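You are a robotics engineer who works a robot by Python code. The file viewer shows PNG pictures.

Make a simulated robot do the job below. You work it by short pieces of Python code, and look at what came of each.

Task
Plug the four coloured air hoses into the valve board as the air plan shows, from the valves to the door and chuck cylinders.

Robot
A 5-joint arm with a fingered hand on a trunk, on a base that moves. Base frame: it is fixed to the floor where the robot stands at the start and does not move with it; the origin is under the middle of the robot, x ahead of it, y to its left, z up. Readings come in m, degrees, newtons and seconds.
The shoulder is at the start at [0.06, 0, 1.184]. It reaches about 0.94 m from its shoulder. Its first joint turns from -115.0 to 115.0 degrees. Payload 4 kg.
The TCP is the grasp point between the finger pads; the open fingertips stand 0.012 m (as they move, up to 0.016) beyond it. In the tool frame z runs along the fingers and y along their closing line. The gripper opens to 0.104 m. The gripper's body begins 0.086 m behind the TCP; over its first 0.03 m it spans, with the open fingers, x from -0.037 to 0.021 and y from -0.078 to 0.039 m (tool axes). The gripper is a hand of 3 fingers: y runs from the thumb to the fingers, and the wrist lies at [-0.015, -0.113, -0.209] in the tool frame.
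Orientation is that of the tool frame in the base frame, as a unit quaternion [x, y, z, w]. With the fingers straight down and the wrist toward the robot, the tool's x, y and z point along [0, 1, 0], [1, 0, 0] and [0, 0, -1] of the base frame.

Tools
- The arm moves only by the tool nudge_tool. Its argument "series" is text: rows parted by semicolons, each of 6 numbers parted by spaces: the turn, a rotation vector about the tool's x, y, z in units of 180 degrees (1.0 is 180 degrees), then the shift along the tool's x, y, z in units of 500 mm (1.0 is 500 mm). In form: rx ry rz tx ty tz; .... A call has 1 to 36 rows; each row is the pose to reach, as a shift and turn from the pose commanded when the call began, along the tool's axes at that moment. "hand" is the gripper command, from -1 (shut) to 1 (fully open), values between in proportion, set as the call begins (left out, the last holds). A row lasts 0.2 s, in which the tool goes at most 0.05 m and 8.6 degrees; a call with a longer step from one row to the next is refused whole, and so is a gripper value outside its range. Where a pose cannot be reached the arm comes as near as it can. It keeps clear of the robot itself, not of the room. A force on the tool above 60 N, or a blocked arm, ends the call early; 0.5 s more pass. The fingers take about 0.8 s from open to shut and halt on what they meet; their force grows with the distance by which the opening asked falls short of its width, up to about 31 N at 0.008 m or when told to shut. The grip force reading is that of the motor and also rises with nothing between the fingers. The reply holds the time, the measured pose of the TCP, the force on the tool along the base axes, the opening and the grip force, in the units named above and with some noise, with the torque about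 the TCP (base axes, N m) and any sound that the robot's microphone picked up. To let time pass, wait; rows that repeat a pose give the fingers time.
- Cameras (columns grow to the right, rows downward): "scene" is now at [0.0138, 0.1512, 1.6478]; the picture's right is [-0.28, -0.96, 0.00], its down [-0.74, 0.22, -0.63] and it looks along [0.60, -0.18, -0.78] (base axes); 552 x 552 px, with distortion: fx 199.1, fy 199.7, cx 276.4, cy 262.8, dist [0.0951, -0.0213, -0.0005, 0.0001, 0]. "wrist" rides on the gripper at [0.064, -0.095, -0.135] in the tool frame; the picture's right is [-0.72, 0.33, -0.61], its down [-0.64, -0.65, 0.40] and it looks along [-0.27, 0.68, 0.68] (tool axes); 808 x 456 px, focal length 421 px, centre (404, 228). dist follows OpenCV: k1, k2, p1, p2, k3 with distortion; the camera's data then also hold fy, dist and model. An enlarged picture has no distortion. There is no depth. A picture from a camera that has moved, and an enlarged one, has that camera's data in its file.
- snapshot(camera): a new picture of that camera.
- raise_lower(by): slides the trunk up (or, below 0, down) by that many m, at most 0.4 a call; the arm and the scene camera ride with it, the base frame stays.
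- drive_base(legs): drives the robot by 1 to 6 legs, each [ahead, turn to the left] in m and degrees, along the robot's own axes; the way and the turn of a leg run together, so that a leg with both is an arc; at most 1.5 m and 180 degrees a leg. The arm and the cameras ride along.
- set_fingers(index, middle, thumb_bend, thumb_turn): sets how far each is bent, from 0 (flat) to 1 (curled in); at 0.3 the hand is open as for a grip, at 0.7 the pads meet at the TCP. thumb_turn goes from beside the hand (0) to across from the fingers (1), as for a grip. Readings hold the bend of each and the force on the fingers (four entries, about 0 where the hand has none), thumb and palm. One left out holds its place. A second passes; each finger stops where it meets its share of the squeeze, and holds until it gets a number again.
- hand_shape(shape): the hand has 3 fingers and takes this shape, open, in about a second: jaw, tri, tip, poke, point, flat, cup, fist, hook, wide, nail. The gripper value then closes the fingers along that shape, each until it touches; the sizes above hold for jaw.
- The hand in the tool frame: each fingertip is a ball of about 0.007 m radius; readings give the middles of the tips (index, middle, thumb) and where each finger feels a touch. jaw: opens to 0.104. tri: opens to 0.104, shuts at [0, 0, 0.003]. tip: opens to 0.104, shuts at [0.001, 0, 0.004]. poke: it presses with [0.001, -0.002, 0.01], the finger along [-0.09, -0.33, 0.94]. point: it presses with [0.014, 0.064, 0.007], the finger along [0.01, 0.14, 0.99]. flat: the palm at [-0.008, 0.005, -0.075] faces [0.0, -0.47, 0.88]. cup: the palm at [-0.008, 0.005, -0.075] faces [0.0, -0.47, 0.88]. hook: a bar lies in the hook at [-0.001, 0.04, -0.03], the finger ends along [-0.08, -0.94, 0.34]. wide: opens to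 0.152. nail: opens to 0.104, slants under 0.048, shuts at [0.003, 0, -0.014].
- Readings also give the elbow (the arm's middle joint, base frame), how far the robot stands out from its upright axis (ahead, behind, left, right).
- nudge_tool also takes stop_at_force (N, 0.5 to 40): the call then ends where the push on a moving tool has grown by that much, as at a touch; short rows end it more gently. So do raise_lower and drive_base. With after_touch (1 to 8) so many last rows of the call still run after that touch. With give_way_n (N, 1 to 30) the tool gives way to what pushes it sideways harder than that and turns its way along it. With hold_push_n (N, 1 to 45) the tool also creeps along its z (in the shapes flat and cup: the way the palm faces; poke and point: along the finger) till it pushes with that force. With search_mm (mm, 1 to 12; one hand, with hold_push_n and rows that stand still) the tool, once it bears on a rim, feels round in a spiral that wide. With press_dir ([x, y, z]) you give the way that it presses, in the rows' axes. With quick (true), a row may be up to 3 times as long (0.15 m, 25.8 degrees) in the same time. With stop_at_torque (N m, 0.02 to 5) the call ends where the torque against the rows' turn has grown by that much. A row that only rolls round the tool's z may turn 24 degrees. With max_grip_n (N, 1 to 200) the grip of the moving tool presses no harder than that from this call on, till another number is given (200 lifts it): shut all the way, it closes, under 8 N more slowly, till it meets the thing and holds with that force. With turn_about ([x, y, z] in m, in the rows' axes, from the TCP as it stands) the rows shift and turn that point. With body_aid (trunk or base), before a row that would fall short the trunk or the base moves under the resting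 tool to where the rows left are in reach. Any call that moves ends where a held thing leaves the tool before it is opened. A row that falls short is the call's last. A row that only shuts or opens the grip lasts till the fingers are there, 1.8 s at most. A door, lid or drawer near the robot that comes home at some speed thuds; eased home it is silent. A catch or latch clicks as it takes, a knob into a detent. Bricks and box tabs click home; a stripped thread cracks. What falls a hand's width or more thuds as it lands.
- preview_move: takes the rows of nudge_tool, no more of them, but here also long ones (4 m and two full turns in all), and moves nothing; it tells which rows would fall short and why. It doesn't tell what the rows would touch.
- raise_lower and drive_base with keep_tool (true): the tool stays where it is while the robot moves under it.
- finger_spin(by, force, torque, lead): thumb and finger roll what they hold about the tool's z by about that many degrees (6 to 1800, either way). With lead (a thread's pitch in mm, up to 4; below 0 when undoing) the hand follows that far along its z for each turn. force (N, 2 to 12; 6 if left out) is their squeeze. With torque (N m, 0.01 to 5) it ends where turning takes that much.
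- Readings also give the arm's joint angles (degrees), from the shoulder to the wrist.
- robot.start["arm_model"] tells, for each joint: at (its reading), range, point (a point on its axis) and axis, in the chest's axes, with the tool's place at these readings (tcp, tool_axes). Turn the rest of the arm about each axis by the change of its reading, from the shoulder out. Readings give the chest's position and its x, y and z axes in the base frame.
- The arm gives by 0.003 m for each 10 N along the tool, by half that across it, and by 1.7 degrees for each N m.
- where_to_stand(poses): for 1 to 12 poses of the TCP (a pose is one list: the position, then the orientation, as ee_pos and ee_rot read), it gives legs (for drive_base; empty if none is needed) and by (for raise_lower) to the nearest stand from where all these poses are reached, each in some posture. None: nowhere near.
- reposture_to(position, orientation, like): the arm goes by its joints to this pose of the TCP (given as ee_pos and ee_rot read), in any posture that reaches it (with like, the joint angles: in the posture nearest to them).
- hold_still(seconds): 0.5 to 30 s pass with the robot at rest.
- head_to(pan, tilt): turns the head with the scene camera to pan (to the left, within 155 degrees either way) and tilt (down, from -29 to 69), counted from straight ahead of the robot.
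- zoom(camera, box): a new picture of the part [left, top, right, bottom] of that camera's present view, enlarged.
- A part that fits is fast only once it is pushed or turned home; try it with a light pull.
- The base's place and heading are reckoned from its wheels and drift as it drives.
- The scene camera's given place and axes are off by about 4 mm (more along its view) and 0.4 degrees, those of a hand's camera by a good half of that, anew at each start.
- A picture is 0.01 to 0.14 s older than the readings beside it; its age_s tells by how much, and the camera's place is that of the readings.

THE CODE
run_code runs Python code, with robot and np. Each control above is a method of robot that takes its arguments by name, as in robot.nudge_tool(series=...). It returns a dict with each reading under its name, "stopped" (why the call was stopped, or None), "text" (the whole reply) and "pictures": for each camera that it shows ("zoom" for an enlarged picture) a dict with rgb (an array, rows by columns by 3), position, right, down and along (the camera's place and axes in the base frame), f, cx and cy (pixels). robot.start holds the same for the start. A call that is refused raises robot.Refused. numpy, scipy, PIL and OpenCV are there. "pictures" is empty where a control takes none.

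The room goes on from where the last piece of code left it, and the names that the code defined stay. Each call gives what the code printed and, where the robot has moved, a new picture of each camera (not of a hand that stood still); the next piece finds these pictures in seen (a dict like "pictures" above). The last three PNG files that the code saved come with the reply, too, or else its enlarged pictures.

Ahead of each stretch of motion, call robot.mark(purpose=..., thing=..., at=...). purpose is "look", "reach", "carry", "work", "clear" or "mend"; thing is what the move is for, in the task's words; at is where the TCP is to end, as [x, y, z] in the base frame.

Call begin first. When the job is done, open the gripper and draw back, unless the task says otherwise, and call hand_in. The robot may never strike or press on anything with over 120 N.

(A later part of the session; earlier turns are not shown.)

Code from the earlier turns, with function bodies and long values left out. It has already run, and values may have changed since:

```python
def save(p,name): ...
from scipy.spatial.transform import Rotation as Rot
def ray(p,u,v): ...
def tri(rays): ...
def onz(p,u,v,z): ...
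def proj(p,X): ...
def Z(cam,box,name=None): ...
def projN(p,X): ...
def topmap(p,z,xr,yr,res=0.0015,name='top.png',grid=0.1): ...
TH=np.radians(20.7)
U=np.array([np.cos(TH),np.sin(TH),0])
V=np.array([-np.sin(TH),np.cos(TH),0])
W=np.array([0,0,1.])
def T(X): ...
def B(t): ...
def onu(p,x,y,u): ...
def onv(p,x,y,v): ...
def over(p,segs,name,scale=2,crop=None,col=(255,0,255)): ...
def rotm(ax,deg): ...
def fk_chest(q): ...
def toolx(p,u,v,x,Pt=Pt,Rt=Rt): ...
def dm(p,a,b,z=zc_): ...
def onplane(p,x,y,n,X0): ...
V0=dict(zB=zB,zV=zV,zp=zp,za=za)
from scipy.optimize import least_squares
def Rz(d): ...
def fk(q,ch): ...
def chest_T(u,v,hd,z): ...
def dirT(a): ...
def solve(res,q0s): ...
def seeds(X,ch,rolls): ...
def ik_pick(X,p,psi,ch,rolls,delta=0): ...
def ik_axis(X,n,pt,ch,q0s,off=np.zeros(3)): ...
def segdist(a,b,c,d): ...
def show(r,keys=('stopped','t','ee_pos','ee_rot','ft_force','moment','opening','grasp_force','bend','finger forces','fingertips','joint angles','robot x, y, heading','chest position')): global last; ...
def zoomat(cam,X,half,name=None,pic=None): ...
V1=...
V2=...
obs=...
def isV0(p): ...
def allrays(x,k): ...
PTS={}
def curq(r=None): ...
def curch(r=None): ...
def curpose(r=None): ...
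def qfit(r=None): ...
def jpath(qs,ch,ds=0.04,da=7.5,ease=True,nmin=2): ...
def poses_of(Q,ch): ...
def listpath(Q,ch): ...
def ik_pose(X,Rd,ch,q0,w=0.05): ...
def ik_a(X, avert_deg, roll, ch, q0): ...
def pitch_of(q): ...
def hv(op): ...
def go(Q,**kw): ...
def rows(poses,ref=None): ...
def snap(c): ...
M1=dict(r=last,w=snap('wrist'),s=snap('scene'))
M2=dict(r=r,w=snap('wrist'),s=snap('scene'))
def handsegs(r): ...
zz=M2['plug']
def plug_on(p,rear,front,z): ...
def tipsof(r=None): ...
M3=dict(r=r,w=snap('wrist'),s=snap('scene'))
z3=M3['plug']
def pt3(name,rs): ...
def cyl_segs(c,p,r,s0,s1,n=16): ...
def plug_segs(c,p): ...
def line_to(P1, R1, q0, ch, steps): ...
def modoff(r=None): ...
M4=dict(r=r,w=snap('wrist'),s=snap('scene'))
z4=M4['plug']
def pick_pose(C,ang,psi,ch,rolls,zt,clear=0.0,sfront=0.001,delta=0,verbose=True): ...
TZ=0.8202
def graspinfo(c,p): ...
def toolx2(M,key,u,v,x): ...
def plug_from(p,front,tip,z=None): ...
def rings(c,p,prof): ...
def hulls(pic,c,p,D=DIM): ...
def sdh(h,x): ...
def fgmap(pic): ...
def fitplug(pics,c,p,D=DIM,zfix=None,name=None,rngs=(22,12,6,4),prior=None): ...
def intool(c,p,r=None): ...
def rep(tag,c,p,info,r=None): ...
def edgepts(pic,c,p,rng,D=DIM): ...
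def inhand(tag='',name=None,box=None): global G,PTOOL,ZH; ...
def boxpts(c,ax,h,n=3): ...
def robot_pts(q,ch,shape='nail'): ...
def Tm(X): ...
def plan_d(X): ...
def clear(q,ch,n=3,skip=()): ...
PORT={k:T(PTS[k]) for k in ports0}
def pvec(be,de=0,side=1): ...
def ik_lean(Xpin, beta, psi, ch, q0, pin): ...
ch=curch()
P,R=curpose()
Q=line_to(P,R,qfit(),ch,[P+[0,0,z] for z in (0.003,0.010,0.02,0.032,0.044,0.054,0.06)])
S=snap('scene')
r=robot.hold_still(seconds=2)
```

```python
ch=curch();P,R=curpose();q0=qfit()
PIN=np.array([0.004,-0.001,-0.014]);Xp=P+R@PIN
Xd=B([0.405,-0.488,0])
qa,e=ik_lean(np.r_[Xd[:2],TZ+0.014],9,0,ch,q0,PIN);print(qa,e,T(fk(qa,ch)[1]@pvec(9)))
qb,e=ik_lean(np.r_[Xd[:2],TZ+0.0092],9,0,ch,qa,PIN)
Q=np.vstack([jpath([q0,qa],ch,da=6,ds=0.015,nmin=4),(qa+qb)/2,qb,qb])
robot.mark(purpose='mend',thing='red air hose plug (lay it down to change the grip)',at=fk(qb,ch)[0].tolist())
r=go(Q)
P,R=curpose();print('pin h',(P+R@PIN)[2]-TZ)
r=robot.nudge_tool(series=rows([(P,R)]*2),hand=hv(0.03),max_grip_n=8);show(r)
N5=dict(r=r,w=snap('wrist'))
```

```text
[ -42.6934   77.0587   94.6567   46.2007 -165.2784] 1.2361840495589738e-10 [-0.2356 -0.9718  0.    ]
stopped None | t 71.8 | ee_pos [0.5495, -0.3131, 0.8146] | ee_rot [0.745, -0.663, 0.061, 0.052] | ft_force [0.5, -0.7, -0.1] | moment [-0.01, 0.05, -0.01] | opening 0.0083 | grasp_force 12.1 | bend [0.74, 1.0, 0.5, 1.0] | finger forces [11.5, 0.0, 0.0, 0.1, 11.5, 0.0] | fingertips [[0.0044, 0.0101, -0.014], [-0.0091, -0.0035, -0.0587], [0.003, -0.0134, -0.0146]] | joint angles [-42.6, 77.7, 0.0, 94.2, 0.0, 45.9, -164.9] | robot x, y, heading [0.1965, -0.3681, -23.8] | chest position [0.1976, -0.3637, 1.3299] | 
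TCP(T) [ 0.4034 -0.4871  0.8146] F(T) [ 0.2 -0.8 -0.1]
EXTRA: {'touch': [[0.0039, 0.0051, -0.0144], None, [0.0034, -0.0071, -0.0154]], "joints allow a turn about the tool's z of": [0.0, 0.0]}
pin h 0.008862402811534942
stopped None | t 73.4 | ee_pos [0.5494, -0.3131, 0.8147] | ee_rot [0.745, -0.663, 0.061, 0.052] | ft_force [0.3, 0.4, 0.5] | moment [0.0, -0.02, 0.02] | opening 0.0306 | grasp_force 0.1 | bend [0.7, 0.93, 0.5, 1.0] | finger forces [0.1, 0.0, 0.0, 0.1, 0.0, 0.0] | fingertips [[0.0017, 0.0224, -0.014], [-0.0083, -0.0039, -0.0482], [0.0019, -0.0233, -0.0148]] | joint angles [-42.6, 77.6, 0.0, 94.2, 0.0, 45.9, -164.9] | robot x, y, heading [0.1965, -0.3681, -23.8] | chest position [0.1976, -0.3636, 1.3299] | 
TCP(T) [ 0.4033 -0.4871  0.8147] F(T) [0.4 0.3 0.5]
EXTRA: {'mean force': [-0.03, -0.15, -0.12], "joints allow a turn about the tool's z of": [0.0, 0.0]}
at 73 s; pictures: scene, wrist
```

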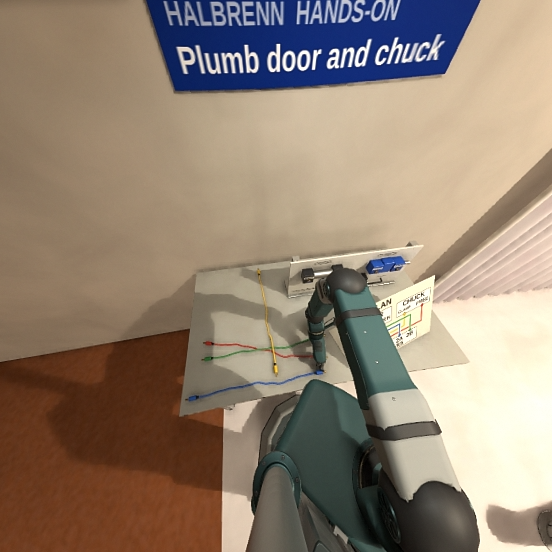

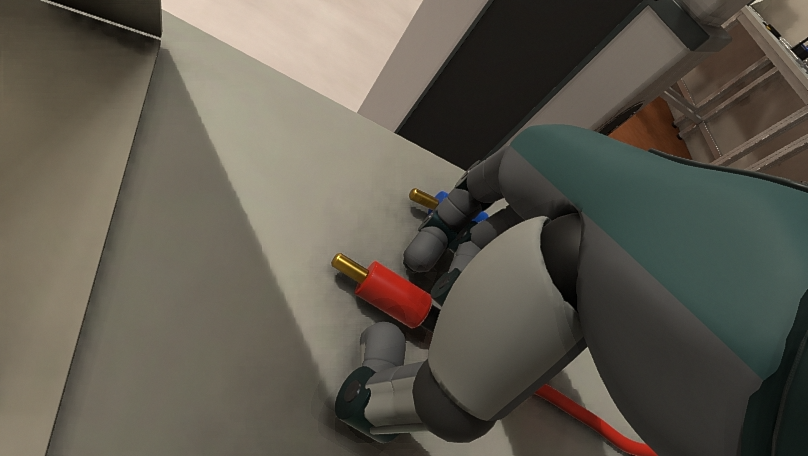

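```python
_rp=robot_pts
def robot_pts(q,ch):
    G_=_rp(q,ch);P,R,_=fk(q,ch)
    fg=np.array([[0.006,0.013,0.004],[0.006,0.023,-0.012],[0.007,0.038,-0.03],[0.008,0.035,-0.05],[-0.011,0.013,0.004],[-0.011,0.025,-0.01],[-0.012,0.042,-0.028],[-0.013,0.037,-0.05],[0,-0.012,0.003],[0.0,-0.018,-0.018],[0.002,-0.022,-0.04],[0.004,-0.028,-0.065]])
    G_['fingers']=(fg@R.T+P,np.array([.007,.009,.01,.009,.007,.009,.01,.009,.008,.01,.012,.016]))
    return G_
def pick_pose(C,ang,psi,ch,rolls,zt=None,sfront=0.0,delta=0,verbose=True):
    zt=zt or TZ;p=dirT(ang); X=C.copy()
    tc=np.array([[0.006,0.0128,0.0038],[-0.011,0.0128,0.0040],[0.0005,-0.012,0.0032]])
    to=np.array([[0.006,0.0214,0.0043],[-0.0105,0.0229,0.0041],[0,-0.023,0.0028]])
    for it in range(4):
        q,e,pt,pts=ik_pick(X,p,psi,ch,rolls,delta);P,R,_=fk(q,ch)
        def lowest(t):
            c=(t@R.T)[:,2];nail=np.array([min((R@(t[i]+[sx*0.005,0,dz]))[2] for sx in(-1,1)) for i,dz in enumerate((0.0062,0.0062,0.008))])
            return min((c-0.007).min(),nail.min())
        w=tc@R.T; low=min(lowest(tc),lowest(to))
        l=np.cross(W,p)
        smid=(w[0]@p+w[1]@p)/2; lmid=((w[0]@l+w[1]@l)/2+w[2]@l)/2
        X=C-p*(smid+sfront)-l*lmid; X[2]=zt-low
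    q,e,pt,pts=ik_pick(X,p,psi,ch,rolls,delta);P,R,_=fk(q,ch)
    w=tc@R.T+P-C;be=np.degrees(np.arctan2(pt[2],abs(pt[0])))
    if verbose: print('pick q',q.round(1),'err %.4f'%e,'beta %.1f'%be,'TCP',T(P),'tip h',(w[:,2]*1000).round(1),'s',(w@p*1000).round(1),'wrist',T(pts[3]).round(3),clear(q,ch,2,skip=('table',)))
    return q,P,R,pt,R.T@(C-P)
Cg=B([0.487,-0.497,TZ+0.0075])
for bu,bv in ((0.06,-0.27),(0.06,-0.29),(0.06,-0.31),(0.10,-0.31)):
  for psi in (-3,):
    ch=chest_T(bu,bv,-20,1.33);print('base',bu,bv)
    q,P,R,pt,g=pick_pose(Cg,-91,psi,ch,[-25])
    for n in ('2B','2A','1B','1A'):
        o=[]
        for back in (0.018,0):
            X=B(PORT[n]-[0.0135+back,0,0]);q,e=ik_axis(X,U,pt,ch,seeds(X,ch,[-60]),off=g);o.append(clear(q,ch,2))
        print('   ',n,q.round(0),round(e,4),'psi %.0f'%np.degrees(np.arcsin(-fk(q,ch)[1][2,1])),o)
```

```text
base 0.06 -0.27
pick q [  7.7  75.9 119.5 -61.1 -34.2] err 0.0000 beta 23.7 TCP [ 0.4865 -0.4931  0.8333] tip h [0.4 7.  1.8] s [-7.8  7.8 -3. ] wrist [ 0.364 -0.421  1.025] [(100, 'ring', 'plan'), (102, 'block', 'plan')]
    2B [  19.   83.   55.   17. -147.] 0.0 psi 56 [[(2, 'cam', 'plan'), (13, 'forearm', 'plan')], [(9, 'fingers', 'manifold'), (16, 'cam', 'plan')]]
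    2A [  16.   79.   65.   13. -143.] 0.0 psi 54 [[(12, 'cam', 'plan'), (26, 'fingers', 'manifold')], [(8, 'fingers', 'manifold'), (27, 'cam', 'plan')]]
    1B [  13.   76.   72.   10. -140.] 0.0 psi 52 [[(22, 'cam', 'plan'), (26, 'fingers', 'manifold')], [(8, 'fingers', 'manifold'), (23, 'ring', 'OPENport')]]
    1A [   9.   73.   78.    7. -136.] 0.0 psi 50 [[(25, 'fingers', 'manifold'), (33, 'cam', 'plan')], [(7, 'fingers', 'manifold'), (31, 'fingers', 'valves')]]
base 0.06 -0.29
pick q [  5.5  75.6 120.7 -61.  -31.3] err 0.0000 beta 21.4 TCP [ 0.4865 -0.4932  0.8333] tip h [0.5 6.5 1.8] s [-7.9  7.9 -3. ] wrist [ 0.364 -0.429  1.027] [(95, 'ring', 'plan'), (96, 'block', 'plan')]
    2B [  18.   82.   56.   20. -143.] 0.0 psi 53 [[(3, 'cam', 'plan'), (17, 'stalk', 'plan')], [(9, 'fingers', 'manifold'), (17, 'cam', 'plan')]]
    2A [  15.   78.   66.   16. -140.] 0.0 psi 51 [[(13, 'cam', 'plan'), (26, 'fingers', 'manifold')], [(8, 'fingers', 'manifold'), (24, 'ring', 'OPENport')]]
    1B [  11.   75.   73.   12. -136.] 0.0 psi 50 [[(23, 'cam', 'plan'), (26, 'fingers', 'manifold')], [(8, 'fingers', 'manifold'), (17, 'ring', 'OPENport')]]
    1A [   7.   72.   79.   10. -132.] 0.0 psi 48 [[(25, 'fingers', 'manifold'), (34, 'cam', 'plan')], [(7, 'fingers', 'manifold'), (30, 'fingers', 'valves')]]
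base 0.06 -0.31
pick q [  3.3  75.4 121.7 -60.9 -28.3] err 0.0000 beta 19.2 TCP [ 0.4865 -0.4933  0.8332] tip h [0.6 6.  1.7] s [-8.1  8.1 -3.1] wrist [ 0.364 -0.437  1.03 ] [(90, 'block', 'plan'), (90, 'ring', 'plan')]
    2B [  17.   81.   57.   23. -140.] 0.0 psi 50 [[(3, 'cam', 'plan'), (18, 'stalk', 'plan')], [(9, 'fingers', 'manifold'), (18, 'cam', 'plan')]]
    2A [  13.   77.   66.   18. -137.] 0.0 psi 49 [[(14, 'cam', 'plan'), (26, 'fingers', 'manifold')], [(8, 'fingers', 'manifold'), (21, 'ring', 'OPENport')]]
    1B [  10.   74.   73.   15. -133.] 0.0 psi 47 [[(24, 'cam', 'plan'), (26, 'fingers', 'manifold')], [(8, 'fingers', 'manifold'), (12, 'ring', 'OPENport')]]
    1A [   6.   72.   79.   12. -129.] 0.0 psi 46 [[(25, 'fingers', 'manifold'), (35, 'cam', 'plan')], [(7, 'fingers', 'manifold'), (26, 'ring', 'barrel')]]
base 0.1 -0.31
pick q [  5.4  77.6 126.4 -68.6 -31.1] err 0.0000 beta 21.3 TCP [ 0.4865 -0.4932  0.8333] tip h [0.5 6.5 1.8] s [-8.  8. -3.] wrist [ 0.364 -0.429  1.027] [(95, 'ring', 'plan'), (96, 'block', 'plan')]
    2B [  19.   76.   72.   11. -144.] 0.0 psi 53 [[(3, 'cam', 'plan'), (18, 'stalk', 'plan')], [(9, 'fingers', 'manifold'), (18, 'cam', 'plan')]]
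    2A [  15.   73.   79.    8. -140.] 0.0 psi 51 [[(13, 'cam', 'plan'), (26, 'fingers', 'manifold')], [(8, 'fingers', 'manifold'), (23, 'ring', 'OPENport')]]
    1B [  12.   70.   85.    5. -136.] 0.0 psi 50 [[(24, 'cam', 'plan'), (26, 'fingers', 'manifold')], [(8, 'fingers', 'manifold'), (17, 'ring', 'OPENport')]]
    1A [   7.   68.   90.    3. -132.] 0.0 psi 48 [[(25, 'fingers', 'manifold'), (34, 'cam', 'plan')], [(7, 'fingers', 'manifold'), (30, 'fingers', 'valves')]]
at 73 s; pictures: none, as the robot has not moved
```

```python
# scene camera mount error + points, adjusted together with the hand camera's views (all from this stand)
obs2={k:[(p,a,b) for p,a,b in v if not isV0(p)] for k,v in obs.items()}
obsW={'1A':[(M1['ports'],157,60)],'1B':[(M1['ports'],216,175)],'2A':[(M1['ports'],270.5,282)],'2B':[(M1['ports'],322,380.5)],'CLAMP':[(M1['ports'],568.5,403.5)],
'planBL':[(M1['w'],137,146),(M2['w'],137,246),(M3['w'],91,182),(M4['w'],71,101)]}
obs2['bluetip']=[(V2['plugs'],448,369)];obsW['bluetip']=[(M2['plug'],241,67),(M3['w'],295.5,267.5),(M4['w'],313.5,202)]
obs2['redtip']=[(V2['plugs'],409,295)];obsW['redtip']=[(zz,236,276),(z3,184,153),(z4,157,101)]
obs2['dot1A']=[(V1['plan'],220,381)];obsW['dot1A']=[(M1['w'],256,186)]
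obs2['dotSHUT']=[(V1['plan'],166.5,321.5)];obsW['dotSHUT']=[(M1['w'],261,109)]
obs2['dotOPEN']=[(V1['plan'],250.5,276)];obsW['dotOPEN']=[(M1['w'],330,171)]
obs['dot1A']=[(V0['zp'],306,383)];obs['dotSHUT']=[(V0['zp'],259,327)];obs['dotOPEN']=[(V0['zp'],299,273)]
def fixcam(p,x):
    q=dict(p);Rc=np.c_[p['right'],p['down'],p['along']];Rn=Rc@Rot.from_rotvec(np.radians(x[3:6])).as_matrix()
    q['position']=p['position']+Rc@x[:3]*0.001;q['right'],q['down'],q['along']=Rn.T;return q
def rays_of(k,x):
    rs=[(ray(fixcam(p,x[:6]),a,b),1.0) for p,a,b in obs2.get(k,[])]+[(ray(p,a,b),1.5) for p,a,b in obsW.get(k,[])]
    for p,a,b in obs.get(k,[]):
        if isV0(p):
            o,d=ray(fixcam(p,x[:6]),a,b);Rr=Rz(x[8]);rs.append(((Rr@o+[x[6]*0.001,x[7]*0.001,0],Rr@d),1.0))
    return rs
def res(x):
    out=list(x[:3]/[4,4,6])+list(x[3:6]/0.4)+[x[6]/8,x[7]/8,x[8]/1]
    for k in obs2:
        rs=rays_of(k,x);X,_=tri([r for r,w in rs])
        for (o,d),w in rs: out+=list(w*(np.eye(3)-np.outer(d,d))@(X-o)/0.0008)
        if k in('bluetip','redtip'): out.append((X[2]-TZ-0.0075)/0.001)
    return out
sol=least_squares(res,np.zeros(9));SCX=sol.x[:6];print(sol.x)
for k in obs2:
    X,e=tri([r for r,w in rays_of(k,sol.x)]);PTS[k]=X;print(k,T(X),np.round(np.array(e)*1000,1))
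```

```text
[ 0.5995 -2.9845  3.9251 -0.2391 -0.276  -0.2174 -4.2189 -5.9705 -0.1995]
SHUT [ 0.6728 -0.4808  1.0204] [0.3 0.1 0.1]
OPEN [ 0.6728 -0.6209  1.0201] [0.7 1.3 0.9 0.8 0.5]
1A [ 0.6731 -0.6283  0.8882] [0.4 0.1 0.4 0.3 0.5]
1B [ 0.6734 -0.6764  0.8874] [0.5 0.3 0.4 0.4 0.1 0.2]
2A [ 0.6738 -0.7246  0.8872] [0.2 0.1 0.6 0.6 0.2 0.3]
2B [ 0.6733 -0.7723  0.8882] [0.7 0.5 0.3 0.1 0.1]
CLAMP [ 0.6733 -0.8004  1.0201] [0.4 0.3 0.3 0.2]
FREE [ 0.6762 -0.9041  1.0163] [0.7 0.6 0.6]
bTL [ 0.722  -0.4     1.1117] [0.5 0.8 0.3]
bTR [ 0.7247 -1.0003  1.1091] [0. 0.]
shutBackTL [ 0.7262 -0.4601  1.0539] [0.6 1.1 0.7]
shutFrontTL [ 0.6839 -0.457   1.0576] [0.9 0.8 1.2]
shutFrontBL [ 0.6798 -0.4569  1.0019] [0.5 0.3 0.2]
openFrontTR [ 0.6832 -0.6444  1.0584] [0.9 0.6 0.6]
clampFrontTL [ 0.6864 -0.7801  1.0516] [0.6 0.5 0.6]
blockFrontTL [ 0.6825 -0.6011  0.9232] [0.5 1.7 1.6]
planTL [ 0.472  -0.5712  1.0828] [0.5 0.2 0.9 0.6]
planTR [ 0.5857 -0.9698  1.0866] [0.2 0.2]
planBL [ 0.327  -0.6115  0.8272] [2.1 1.8 1.6 0.3 1.2 0.9]
planB [ 0.5126 -0.561   0.8158] [0.1 0.1]
footL [ 0.7051 -0.4003  0.8287] [0.4 1.1 0.8]
bluetip [ 0.3478 -0.4895  0.8273] [1.2 1.2 0.4 0.7]
redtip [ 0.3994 -0.4752  0.8281] [0.7 0.7 0.4 0.5]
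dot1A [ 0.3956 -0.7168  0.8927] [0.7 0.6 0.1]
dotSHUT [ 0.4282 -0.642   0.9828] [1.  0.6 0.4]
dotOPEN [ 0.4548 -0.7351  0.9824] [0.1 1.  0.9]
at 73 s; pictures: none, as the robot has not moved
```

```python
PORT={'1A':[0.6733,-0.6283,0.8878],'1B':[0.6733,-0.6763,0.8878],'2A':[0.6733,-0.7243,0.8878],'2B':[0.6733,-0.7723,0.8878],'SHUT':[0.6733,-0.4805,1.020],'OPEN':[0.6733,-0.6205,1.020],'CLAMP':[0.6733,-0.8004,1.020],'FREE':[0.6733,-0.9004,1.020]}
PORT={k:np.array(v) for k,v in PORT.items()}
ENV={'board':([0.724,-1.0,0.82],[0.76,-0.40,1.111]),'foot':([0.705,-1.0,0.82],[0.80,-0.40,0.832]),
'SHUTblk':([0.683,-0.504,1.0],[0.73,-0.457,1.057]),'OPENblk':([0.683,-0.644,1.0],[0.73,-0.597,1.057]),'barrel':([0.688,-0.6,1.01],[0.73,-0.5,1.047]),'rod':([0.70,-0.695,1.023],[0.71,-0.64,1.034]),
'CLAMPblk':([0.683,-0.925,1.0],[0.73,-0.777,1.057]),'manifold':([0.683,-0.80,0.864],[0.73,-0.60,0.924]),'valves':([0.69,-0.79,0.92],[0.73,-0.61,0.951]),
'table':([0.30,-1.02,0.79],[0.96,0.09,0.8202])}
for k in ('SHUT','OPEN','CLAMP','FREE'): ENV[k+'port']=(PORT[k]-[0,0.009,0.009],PORT[k]+[0.012,0.009,0.009])
PLAN=dict(TL=np.array([0.472,-0.571,1.083]),TR=np.array([0.586,-0.970,1.086]),BL=np.array([0.327,-0.611,0.825]))
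for bu,bv in ((0.06,-0.33),(0.10,-0.34),(0.10,-0.40),(0.10,-0.5)):
    ch=chest_T(bu,bv,-20,1.33);print('base',bu,bv)
    q,P,R,pt,g=pick_pose(Cg,-91,-3,ch,[-25])
    for be in (10,13,16,20):
        o=[]
        for back in (0.017,0):
            X=B(PORT['2B']-[0.0135+back,0,0]);q,e=ik_axis(X,U,pvec(be,0,-1),ch,seeds(X,ch,[-110]),off=g);o.append(clear(q,ch,2))
        print('   ',be,q.round(0),round(e,4),'psi %.0f'%np.degrees(np.arcsin(-fk(q,ch)[1][2,1])),o)
```

```text
base 0.06 -0.33
pick q [  0.9  75.3 122.6 -60.9 -25.2] err 0.0000 beta 16.9 TCP [ 0.4865 -0.4935  0.8332] tip h [0.8 5.5 1.6] s [-8.2  8.2 -3.1] wrist [ 0.363 -0.445  1.031] [(83, 'block', 'plan'), (84, 'ring', 'plan')]
    10 [  15.   84.   48.   39. -131.] 0.0 psi 43 [[(11, 'cam', 'plan'), (25, 'fingers', 'manifold')], [(8, 'fingers', 'manifold'), (9, 'palm', 'manifold')]]
    13 [  15.   81.   54.   32. -133.] 0.0 psi 45 [[(8, 'cam', 'plan'), (23, 'stalk', 'plan')], [(8, 'fingers', 'manifold'), (14, 'palm', 'manifold')]]
    16 [  15.   80.   59.   26. -136.] 0.0 psi 47 [[(6, 'cam', 'plan'), (21, 'stalk', 'plan')], [(8, 'fingers', 'manifold'), (18, 'palm', 'manifold')]]
    20 [  15.   78.   64.   19. -139.] 0.0 psi 50 [[(3, 'cam', 'plan'), (17, 'stalk', 'plan')], [(8, 'fingers', 'manifold'), (16, 'cam', 'plan')]]
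base 0.1 -0.34
pick q [  1.6  77.4 127.7 -68.3 -26.1] err 0.0000 beta 17.6 TCP [ 0.4865 -0.4934  0.8332] tip h [0.7 5.7 1.7] s [-8.1  8.1 -3.1] wrist [ 0.363 -0.442  1.031] [(85, 'block', 'plan'), (85, 'ring', 'plan')]
    10 [  16.   76.   64.   29. -132.] 0.0 psi 43 [[(11, 'cam', 'plan'), (24, 'fingers', 'manifold')], [(7, 'fingers', 'manifold'), (9, 'palm', 'manifold')]]
    13 [  16.   75.   68.   24. -135.] 0.0 psi 45 [[(8, 'cam', 'plan'), (24, 'stalk', 'plan')], [(8, 'fingers', 'manifold'), (13, 'palm', 'manifold')]]
    16 [  16.   74.   72.   18. -137.] 0.0 psi 48 [[(6, 'cam', 'plan'), (21, 'stalk', 'plan')], [(8, 'fingers', 'manifold'), (18, 'palm', 'manifold')]]
    20 [  16.   73.   76.   11. -140.] 0.0 psi 51 [[(3, 'cam', 'plan'), (18, 'stalk', 'plan')], [(8, 'fingers', 'manifold'), (17, 'cam', 'plan')]]
base 0.1 -0.4
pick q [ -6.6  77.3 129.6 -68.  -15.6] err 0.0000 beta 10.2 TCP [ 0.4865 -0.4938  0.8329] tip h [1.1 3.9 1.3] s [-8.4  8.4 -3.1] wrist [ 0.363 -0.47   1.035] [(66, 'block', 'plan'), (68, 'ring', 'plan')]
    10 [  11.   72.   74.   24. -128.] 0.0 psi 42 [[(10, 'cam', 'plan'), (25, 'fingers', 'manifold')], [(8, 'fingers', 'manifold'), (10, 'palm', 'manifold')]]
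    13 [  11.   71.   78.   19. -130.] 0.0 psi 44 [[(7, 'cam', 'plan'), (23, 'stalk', 'plan')], [(8, 'fingers', 'manifold'), (14, 'palm', 'manifold')]]
    16 [  11.   70.   81.   14. -132.] 0.0 psi 46 [[(5, 'cam', 'plan'), (20, 'stalk', 'plan')], [(8, 'fingers', 'manifold'), (18, 'cam', 'plan')]]
    20 [  12.   70.   85.    7. -135.] 0.0 psi 49 [[(2, 'cam', 'plan'), (16, 'stalk', 'plan')], [(8, 'fingers', 'manifold'), (15, 'cam', 'plan')]]
base 0.1 -0.5
pick q [-21.5  77.9 130.2 -68.2   3.2] err 0.0000 beta -2.0 TCP [ 0.4865 -0.4946  0.8324] tip h [1.8 0.9 0.9] s [-8.5  8.5 -3. ] wrist [ 0.362 -0.515  1.035] [(38, 'block', 'plan'), (39, 'ring', 'plan')]
    10 [   3.   68.   86.   18. -119.] 0.0 psi 41 [[(9, 'cam', 'plan'), (25, 'fingers', 'manifold')], [(8, 'fingers', 'manifold'), (10, 'palm', 'manifold')]]
    13 [   3.   67.   89.   13. -121.] 0.0 psi 42 [[(6, 'cam', 'plan'), (21, 'stalk', 'plan')], [(8, 'fingers', 'manifold'), (14, 'palm', 'manifold')]]
    16 [   3.   66.   91.    8. -123.] 0.0 psi 44 [[(3, 'cam', 'plan'), (18, 'stalk', 'plan')], [(8, 'fingers', 'manifold'), (17, 'cam', 'plan')]]
    20 [   3.   66.   94.    2. -126.] 0.0 psi 46 [[(0, 'cam', 'plan'), (14, 'stalk', 'plan')], [(8, 'fingers', 'manifold'), (13, 'cam', 'plan')]]
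at 73 s; pictures: none, as the robot has not moved
```

```python
ch=curch();P,R=curpose();q0=qfit()
w1=ik_pose(P+[0,0,0.035],R,ch,q0)
w2=ik_a(B([0.43,-0.445,0.96]),90,-95,ch,q0)
Q=jpath([q0,w1,w2],ch,ds=0.03)
print(len(Q),[clear(q,ch,1)[0] for q in Q])
robot.mark(purpose='reach',thing='green air hose plug',at=B([0.4865,-0.494,0.833]).tolist())
r=go(Q)
r=robot.hand_shape(shape='jaw');show(r)
r=robot.drive_base(legs=[[0,60]],keep_tool=True);show(r)
r=robot.head_to(pan=-32,tilt=50);show(r)
```

```text
14 [(-7, 'fingers', 'table'), (14, 'fingers', 'table'), (32, 'cam', 'plan'), (5, 'cam', 'plan'), (15, 'cam', 'plan'), (34, 'cam', 'plan'), (54, 'cam', 'plan'), (72, 'cam', 'plan'), (88, 'cam', 'plan'), (103, 'fingers', 'plan'), (108, 'fingers', 'plan'), (113, 'fingers', 'plan'), (118, 'fingers', 'plan'), (121, 'fingers', 'plan')]
stopped None | t 76.7 | ee_pos [0.5603, -0.2647, 0.9602] | ee_rot [-0.27, 0.909, -0.305, 0.092] | ft_force [-0.1, 0.3, -1.1] | moment [-0.01, 0.05, -0.01] | opening 0.0306 | grasp_force 0.1 | bend [0.7, 0.93, 0.5, 1.0] | finger forces [0.0, 0.1, 0.1, 0.0, 0.1, 0.0] | fingertips [[0.0017, 0.0224, -0.014], [-0.0083, -0.0039, -0.0482], [0.0019, -0.0233, -0.0148]] | joint angles [-52.1, 44.6, 0.0, 128.9, 0.0, 6.3, -95.0] | robot x, y, heading [0.1965, -0.3681, -23.8] | chest position [0.1976, -0.3637, 1.3299] | 
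TCP(T) [ 0.4306 -0.4457  0.9602] F(T) [ 0.   0.3 -1.1]
EXTRA: {"joints allow a turn about the tool's z of": [20.0, -10.0]}
stopped None | t 77.6 | ee_pos [0.5603, -0.2644, 0.96] | ee_rot [-0.271, 0.909, -0.304, 0.092] | ft_force [-0.2, -0.2, -0.6] | moment [-0.01, 0.01, 0.03] | opening 0.0965 | grasp_force 0.1 | bend [0.31, 0.35, 0.32, 0.99] | finger forces [0.1, 0.1, 0.0, 0.0, 0.0, 0.0] | fingertips [[0.0066, 0.0568, 0.003], [-0.0114, 0.0524, 0.0037], [0.0004, -0.0579, 0.0025]] | joint angles [-52.2, 44.6, 0.0, 128.9, 0.0, 6.3, -95.1] | robot x, y, heading [0.1965, -0.3681, -23.8] | chest position [0.1976, -0.3636, 1.3299] | 
TCP(T) [ 0.4307 -0.4454  0.96  ] F(T) [-0.3 -0.1 -0.6]
stopped None | t 86.6 | ee_pos [0.5593, -0.2564, 0.9601] | ee_rot [-0.282, 0.906, -0.303, 0.095] | ft_force [0.5, 0.1, -0.8] | moment [0.02, 0.01, -0.02] | opening 0.1005 | grasp_force 0.1 | bend [0.31, 0.3, 0.2, 0.98] | finger forces [0.0, 0.1, 0.0, 0.0, 0.0, 0.1] | fingertips [[0.0066, 0.0568, 0.003], [-0.0106, 0.0588, 0.0038], [-0.0006, -0.0586, 0.0022]] | joint angles [17.7, 44.0, 0.0, 132.1, 0.0, 3.7, -105.1] | robot x, y, heading [0.196, -0.363, 37.3] | chest position [0.1975, -0.3638, 1.3299] | 
TCP(T) [ 0.4326 -0.4375  0.9601] F(T) [ 0.5 -0.1 -0.8]
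stopped None | t 88.4 | ee_pos [0.5593, -0.2566, 0.9601] | ee_rot [-0.282, 0.906, -0.303, 0.095] | ft_force [0.3, -0.6, -0.3] | moment [0.0, 0.03, 0.0] | opening 0.1005 | grasp_force 0.1 | bend [0.31, 0.3, 0.2, 0.98] | finger forces [0.0, 0.1, 0.0, 0.0, 0.1, 0.1] | fingertips [[0.0066, 0.0568, 0.003], [-0.0106, 0.0588, 0.0038], [-0.0006, -0.0586, 0.0022]] | joint angles [17.7, 44.0, 0.0, 132.1, 0.0, 3.7, -105.1] | robot x, y, heading [0.196, -0.363, 37.3] | chest position [0.1975, -0.3638, 1.3299] | 
TCP(T) [ 0.4325 -0.4377  0.9601] F(T) [ 0.1 -0.7 -0.3]
at 88 s; pictures: scene, wrist
```

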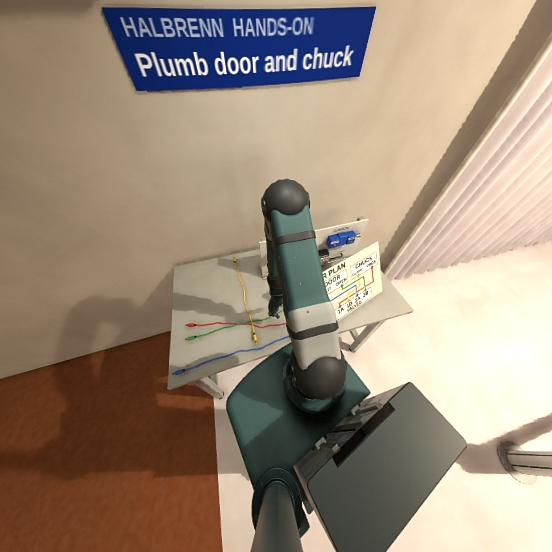

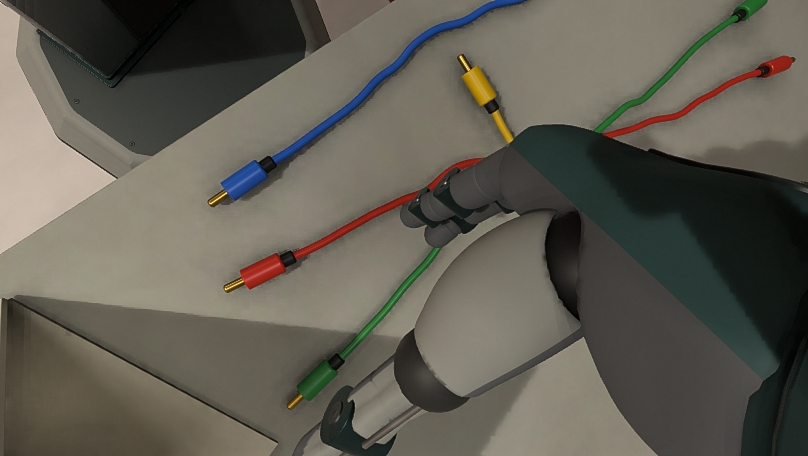

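```python
O=np.zeros(3)
def setframe(th,o):
    global TH,U,V,O
    TH=th;U=np.array([np.cos(TH),np.sin(TH),0]);V=np.array([-np.sin(TH),np.cos(TH),0]);O=np.array([o[0],o[1],0.])
def T(X): X=np.asarray(X,float)-O;return np.array([X@U,X@V,X[2]])
def Td(X): X=np.asarray(X,float);return np.array([X@U,X@V,X[2]])
def B(t): return O+t[0]*U+t[1]*V+t[2]*W
def Tm(X): return np.c_[(X-O)@U,(X-O)@V,X[:,2]]
def dirT(a): return np.cos(np.radians(a))*U+np.sin(np.radians(a))*V
def angT(p): t=Td(p);return np.degrees(np.arctan2(t[1],t[0]))
def rep(tag,c,p,info,r=None):
    g,pt=intool(c,p,r)
    print(tag,'T',T(c),'dir %.1f elev %.1f'%(angT(p),np.degrees(np.arcsin(p[2]))),'| tool mm',(g*1000).round(1),'beta %.1f delta %.1f'%(np.degrees(np.arctan2(pt[2],abs(pt[0]))),np.degrees(np.arcsin(pt[1]))),info);return g,pt
def show(r):
    global last; last=r
    print('t',r['t'],'stop:',r['stopped'],'| TCP(T)',T(r['ee_pos']),'F(T)',Td(r['ft_force']).round(1),'meanF',Td(r['mean force']).round(2) if 'mean force' in r else None,'q',curq(r),'open',r['opening'],'grip',r['grasp_force'],'ff',r['finger forces'],'bend',r['bend'],'tips',r['fingertips'])
    ex={k:v for k,v in r.items() if k not in robot.start and k not in('pictures','mean force') and not k.startswith('joints allow') and not k.startswith('stopped')}
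    if ex: print('   EXTRA:',ex)
def tableplug(front,tip,pic=None,name=None,cam='wrist',half=55):
    pic=pic or snap(cam);z=TZ+0.0075
    a=onz(pic,*front,z);b=onz(pic,*tip,z);d=(b-a)/np.linalg.norm(b-a);c=b-0.0275*d
    zz_=zoomat(cam,c+0.005*d,half,None,pic)
    c,p,info=fitplug(zz_,c,d,zfix=z,name=name);print('plug',T(c),'dir %.1f'%angT(p),info);return c,angT(p)
Wp=seen['wrist']
cb,ab=tableplug((260,171),(209,205),Wp);print('blue tip',T(cb+0.0275*dirT(ab)),'was',T(PTS['bluetip']))
cr,ar=tableplug((282,263),(224,290),Wp)
Cg,ag=tableplug((332,367),(289,407),Wp,'z1.png')
print('planBL',T(onz(Wp,4,298,0.824)),'planB',T(onz(Wp,278,441,0.823)))
S=fixcam(seen['scene'],SCX)
zR=fixcam(zoomat('scene',B([0.62,-0.85,1.05]),46,'z2.png',seen['scene']),SCX)
over(zR,[[B(PORT[k])] for k in PORT]+[[B(PLAN['TL']),B(PLAN['TR'])],[B([0.724,-0.4,1.11]),B([0.724,-1.0,1.11])]],'z2.png')
```

```text
plug [ 0.35   -0.455   0.8278] dir -88.9 (267, 272, 0.31)
blue tip [ 0.3506 -0.4825  0.8278] was [ 0.3478 -0.4895  0.8273]
plug [ 0.4061 -0.4817  0.8275] dir -100.1 (242, 271, 0.55)
plug [ 0.4925 -0.4991  0.8274] dir -84.0 (237, 245, 0.42)
planBL [ 0.3304 -0.6065  0.824 ] planB [ 0.5123 -0.5475  0.823 ]
at 88 s; pictures: z1.png, z2.png
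```

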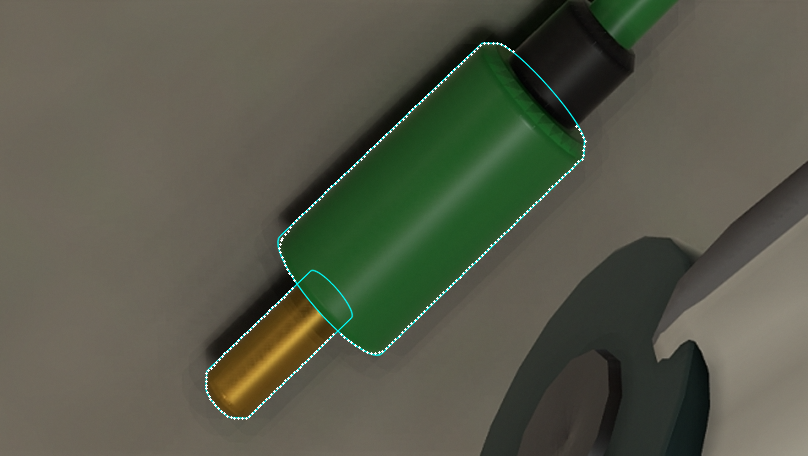

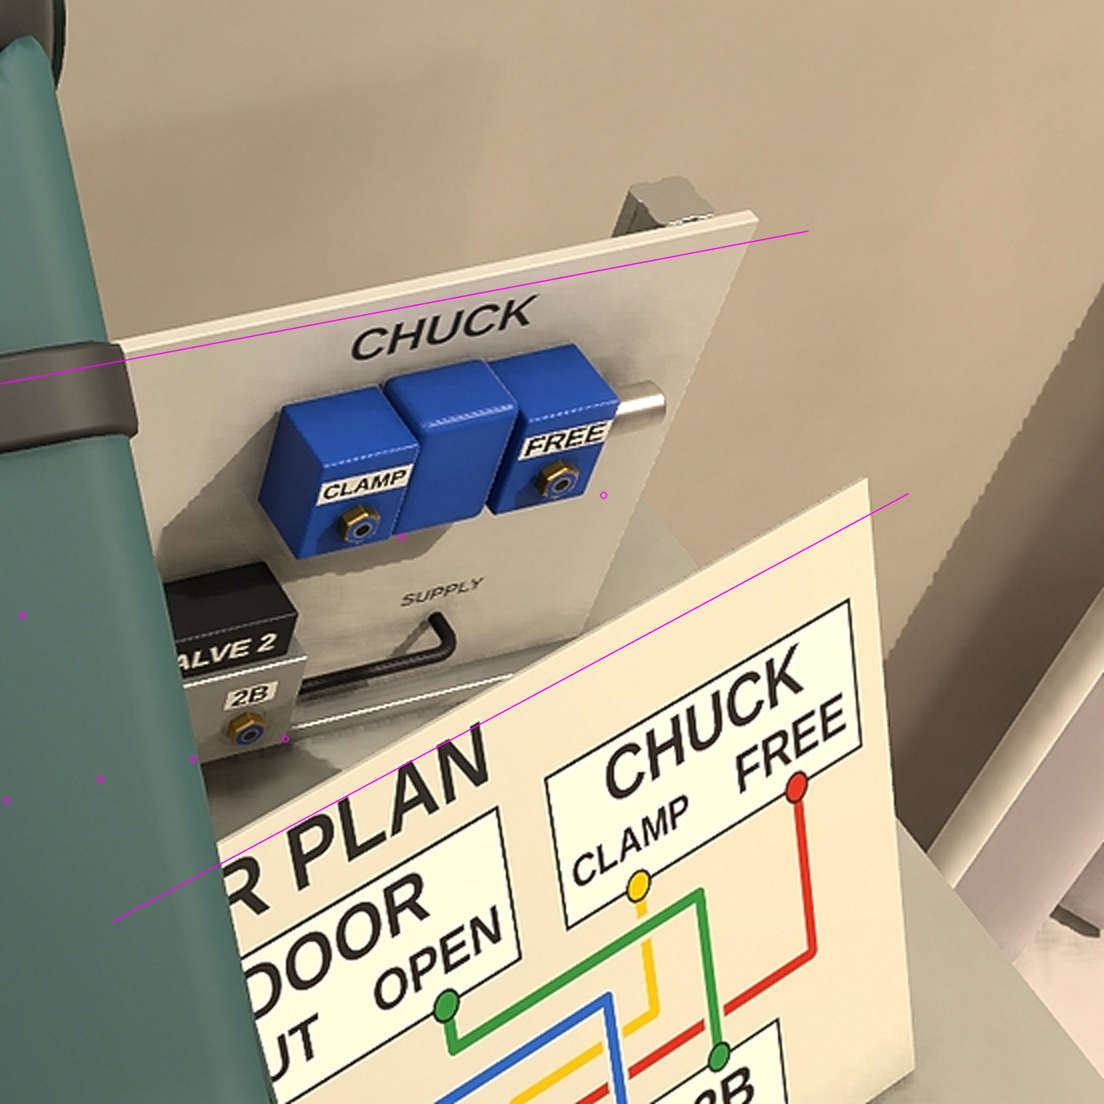

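```python
LM={k:np.array(v) for k,v in PORT.items()}
LM.update(bTR=np.array([0.7247,-1.0003,1.1091]),bTL=np.array([0.722,-0.4,1.1117]),planTR=np.array([0.5857,-0.9698,1.0866]),planTL=np.array([0.472,-0.5712,1.0828]),planBL=np.array([0.327,-0.6115,0.8255]),bluetip=np.array([0.3478,-0.4895,0.8277]),footL=np.array([0.7051,-0.4003,0.8287]))
def reloc(ob,apply=True,sig=(0.01,0.01,1.5)):
    th0,o0=TH,O.copy();piv=curch()[1]*[1,1,0]
    def fr(x):
        Rr=Rz(x[2]);return th0+np.radians(x[2]),piv+Rr@(o0-piv)+[x[0]*0.001,x[1]*0.001,0]
    def res(x):
        setframe(*fr(x));out=[x[0]*0.001/sig[0],x[1]*0.001/sig[1],x[2]/sig[2]]
        for k,p,a,b,w in ob:
            o,d=ray(p,a,b);X=B(LM[k]);out+=list((np.eye(3)-np.outer(d,d))@(X-o)/w)
        return np.array(out)
    s=least_squares(res,np.zeros(3));f=res(s.x)[3:].reshape(-1,3)
    print('shift mm/deg',s.x.round(2),'resid mm',[(o[0],round(float(np.linalg.norm(e))*o[4]*1000,1)) for o,e in zip(ob,f)])
    if not apply: setframe(th0,o0)
reloc([('CLAMP',zR,180.3,263.8,0.0015),('FREE',zR,280.3,241.8,0.0015),('2B',zR,124.8,366.8,0.0015),('bTR',zR,378.7,109.3,0.002),('planTR',zR,432.8,239.3,0.002),('bluetip',Wp,*proj(Wp,cb+0.0275*dirT(ab)),0.001),('planBL',Wp,4,298,0.0015)])
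# re-express
Cg,ag=tableplug((332,367),(289,407),Wp);cr,ar=tableplug((282,263),(224,290),Wp);cb,ab=tableplug((260,171),(209,205),Wp)
ch=curch();print('shoulder',T(ch[1]+ch[0]@[0.06,0,0]))
for de in (0,-3,-6):
  for psi in (-3,0): qp,Pp,Rp,pt,g=pick_pose(Cg,ag,psi,ch,[-25],delta=de)
```

```text
shift mm/deg [0.1  0.69 1.29] resid mm [('CLAMP', 0.7), ('FREE', 0.4), ('2B', 1.1), ('bTR', 0.6), ('planTR', 1.1), ('bluetip', 0.8), ('planBL', 1.4)]
plug [ 0.4901 -0.5095  0.8274] dir -85.3 (237, 245, 0.42)
plug [ 0.4041 -0.4901  0.8275] dir -101.4 (241, 271, 0.56)
plug [ 0.3486 -0.4622  0.8278] dir -90.2 (268, 272, 0.33)
shoulder [ 0.1137 -0.395   1.3299]
pick q [ 31.4  75.6 123.4 -62.3 -26.4] err 0.0000 beta 17.8 TCP [ 0.4892 -0.506   0.8332] tip h [1. 6. 2.] s [-8.1  8.1 -3.1] wrist [ 0.362 -0.467  1.031] [(66, 'block', 'plan'), (67, 'ring', 'plan')]
pick q [ 31.4  73.9 122.9 -56.9 -26.5] err 0.0000 beta 16.7 TCP [ 0.4894 -0.506   0.8334] tip h [0.7 5.3 2.8] s [-8.2  8.2 -3.1] wrist [ 0.373 -0.47   1.038] [(63, 'block', 'plan'), (65, 'ring', 'plan')]
pick q [ 31.1  76.2 123.4 -64.  -30. ] err 0.0000 beta 20.3 TCP [ 0.4892 -0.5065  0.8333] tip h [0.9 6.6 2.1] s [-8.   8.  -1.8] wrist [ 0.359 -0.465  1.028] [(69, 'block', 'plan'), (69, 'ring', 'plan')]
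pick q [ 31.1  74.3 123.1 -58.5 -30.1] err 0.0000 beta 19.2 TCP [ 0.4893 -0.5066  0.8337] tip h [0.8 6.2 3.1] s [-8.   8.  -1.8] wrist [ 0.37  -0.468  1.036] [(65, 'block', 'plan'), (67, 'ring', 'plan')]
pick q [ 30.8  76.9 123.5 -65.9 -33.7] err 0.0000 beta 23.0 TCP [ 0.4891 -0.5071  0.8333] tip h [0.7 7.2 2.1] s [-7.8  7.8 -0.4] wrist [ 0.355 -0.462  1.025] [(72, 'block', 'plan'), (72, 'ring', 'plan')]
pick q [ 30.8  74.9 123.3 -60.4 -33.7] err 0.0000 beta 21.9 TCP [ 0.4892 -0.5071  0.834 ] tip h [0.9 7.  3.5] s [-7.9  7.9 -0.4] wrist [ 0.366 -0.465  1.034] [(68, 'block', 'plan'), (69, 'ring', 'plan')]
at 88 s; pictures: 140_zoom.png, 141_zoom.png, 142_zoom.png
```

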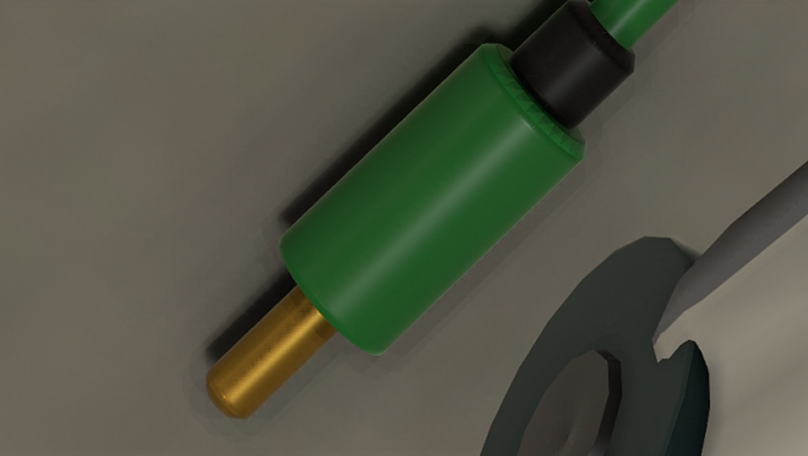

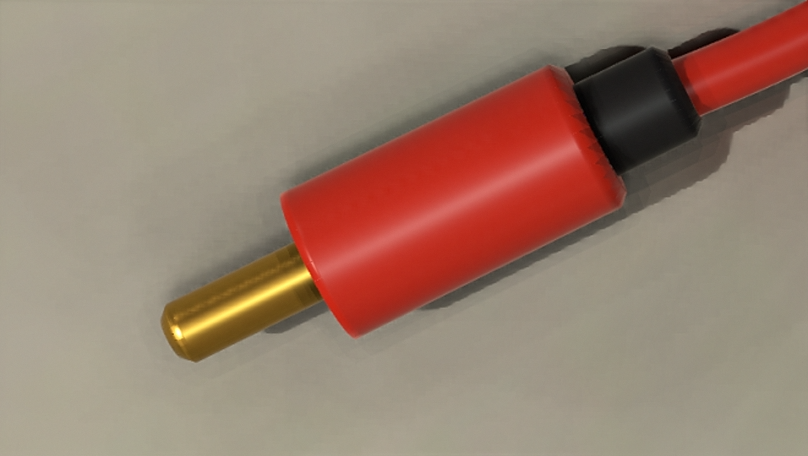

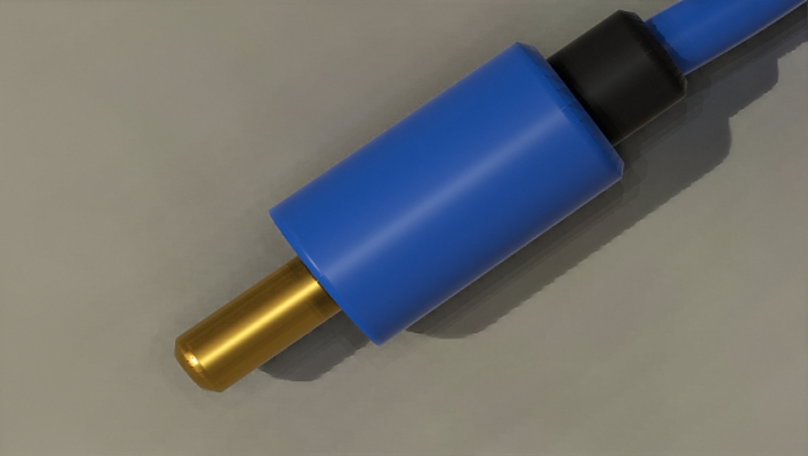

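```python
def safe(Q,ch,mn=6,skip=('table',)):
    c=[clear(q,ch,1,skip)[0] for q in Q];m=min(c);print('rows',len(Q),'least clearance',m,'at row',c.index(m));return m[0]>=mn
qp,Pp,Rp,pt,g=pick_pose(Cg,ag,-2,ch,[-25],delta=5,sfront=-0.0005)
q1=ik_pose(Pp+[0,0,0.03],Rp,ch,qp)
qm=ik_a(Pp+[0,0,0.075]+0.02*V-0.01*U,62,-42,ch,qp)
Q=jpath([qfit(),qm,q1],ch,ds=0.03)
if safe(Q,ch,15):
    pv=robot.preview_move(series=rows(poses_of(Q,ch)))['text'];print(pv)
    if pv.startswith('every'):
        r=go(Q,hand=hv(0.03))
        H1=dict(r=r,w=snap('wrist'))
        over(H1['w'],plug_segs(Cg,dirT(ag)),'z1.png',scale=2,crop=(200,156,600,456),col=(0,255,255))
```

```text
pick q [ 31.9  74.4 123.  -58.4 -20.6] err 0.0000 beta 13.5 TCP [ 0.4894 -0.5056  0.8328] tip h [0.7 4.5 1.7] s [-7.8  8.8 -4.7] wrist [ 0.369 -0.471  1.036] [(61, 'block', 'plan'), (63, 'ring', 'plan')]
rows 16 least clearance (58, 'ring', 'plan') at row 15
every row is in reach
fingertips at the last pose, as now bent (base frame): [[0.686, -0.263, 0.861], [0.694, -0.278, 0.864], [0.581, -0.312, 0.859]]
t 92.0 stop: None | TCP(T) [ 0.4905 -0.5055  0.8639] F(T) [ 0.  -0.2 -0.6] meanF None q [ 31.8  68.8 127.6 -57.3 -20.5] open 0.0308 grip 0.0 ff [0.1, 0.0, 0.0, 0.1, 0.0, 0.0] bend [0.59, 0.59, 0.58, 1.0] tips [[0.0056, 0.0224, 0.0043], [-0.0112, 0.0227, 0.0032], [-0.0008, -0.0222, 0.0032]]
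at 92 s; pictures: scene, wrist, z1.png
```

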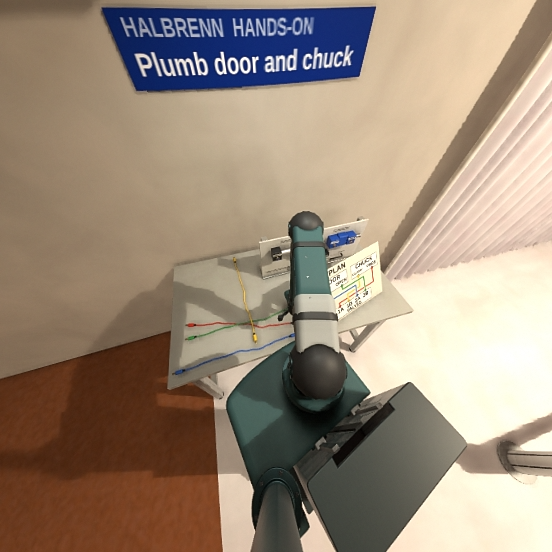

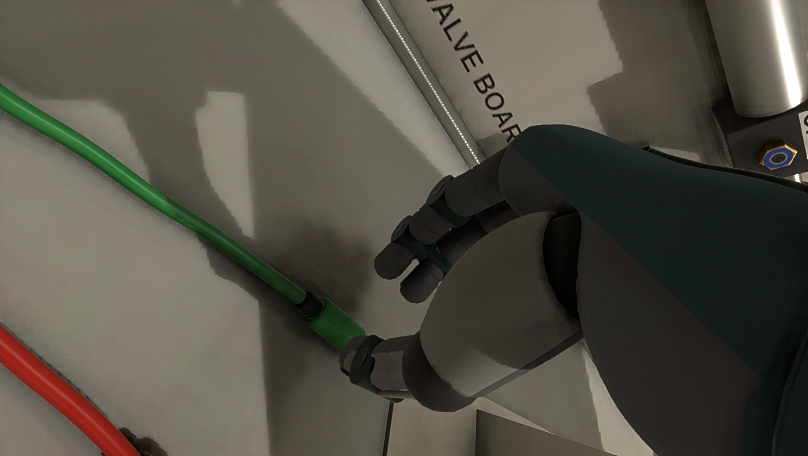

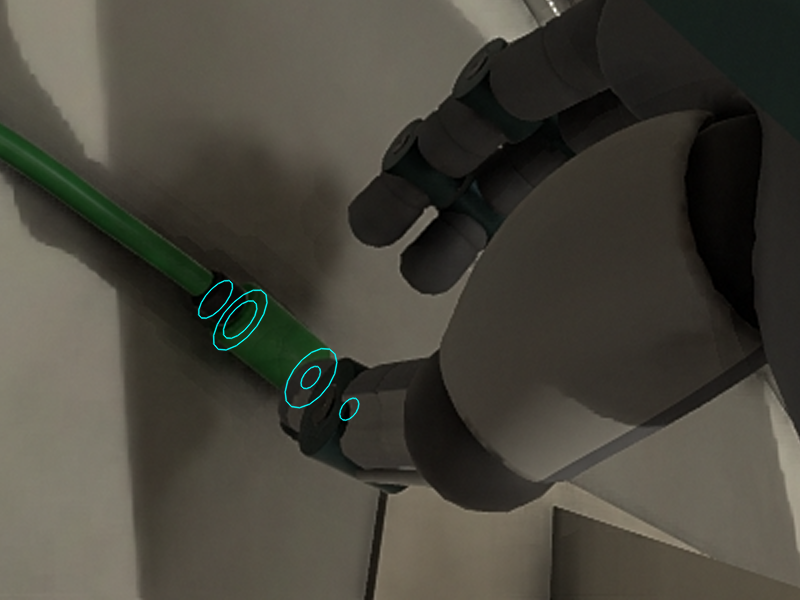

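```python
ch=curch()
dz=[0.026,0.021,0.016,0.011,0.007,0.005]+list(np.arange(0.0035,-0.004,-0.0012))
Q=line_to(Pp,Rp,qp,ch,[Pp+[0,0,z] for z in dz])
r=go(Q,stop_at_force=2.0)
BOX=[290,235,470,337];BOX3=[270,225,470,338]
H2=dict(r=r,plug=Z('wrist',BOX3))
c_,p_,info=fitplug(H2['plug'],Cg,dirT(ag),zfix=TZ+0.0075,name='z1.png');G,PTOOL=rep('on table',c_,p_,info)
graspinfo(c_,p_)
```

```text
t 94.7 stop: stopped in row 11: the force on the tool changed by as much as was asked; the commanded pose now lies on the row's line, as far along as the tool got | TCP(T) [ 0.4892 -0.5055  0.8333] F(T) [-0.3 -0.6  0.7] meanF None q [ 32.   74.2 123.3 -58.4 -20.8] open 0.0309 grip 0.0 ff [0.0, 0.1, 0.0, 0.0, 0.7, 0.0] bend [0.59, 0.59, 0.58, 1.0] tips [[0.0056, 0.0224, 0.0043], [-0.0112, 0.0227, 0.0032], [-0.0008, -0.0222, 0.0032]]
   EXTRA: {'touch': [None, None, [0.0038, -0.0264, 0.0121]]}
on table T [ 0.4912 -0.5066  0.8272] dir -84.9 elev -0.9 | tool mm [0.4 1.8 6.3] beta 14.5 delta 5.3 (128, 140, 0.38)
tips s [-3.6 12.3 -1.9] lat [ 21.   19.6 -24. ] h [1.5 6.5 2.4]
touch s [ nan  nan -4.5] lat [  nan   nan -27.6] h [ nan  nan -7.4]
at 95 s; pictures: scene, wrist, z1.png
```

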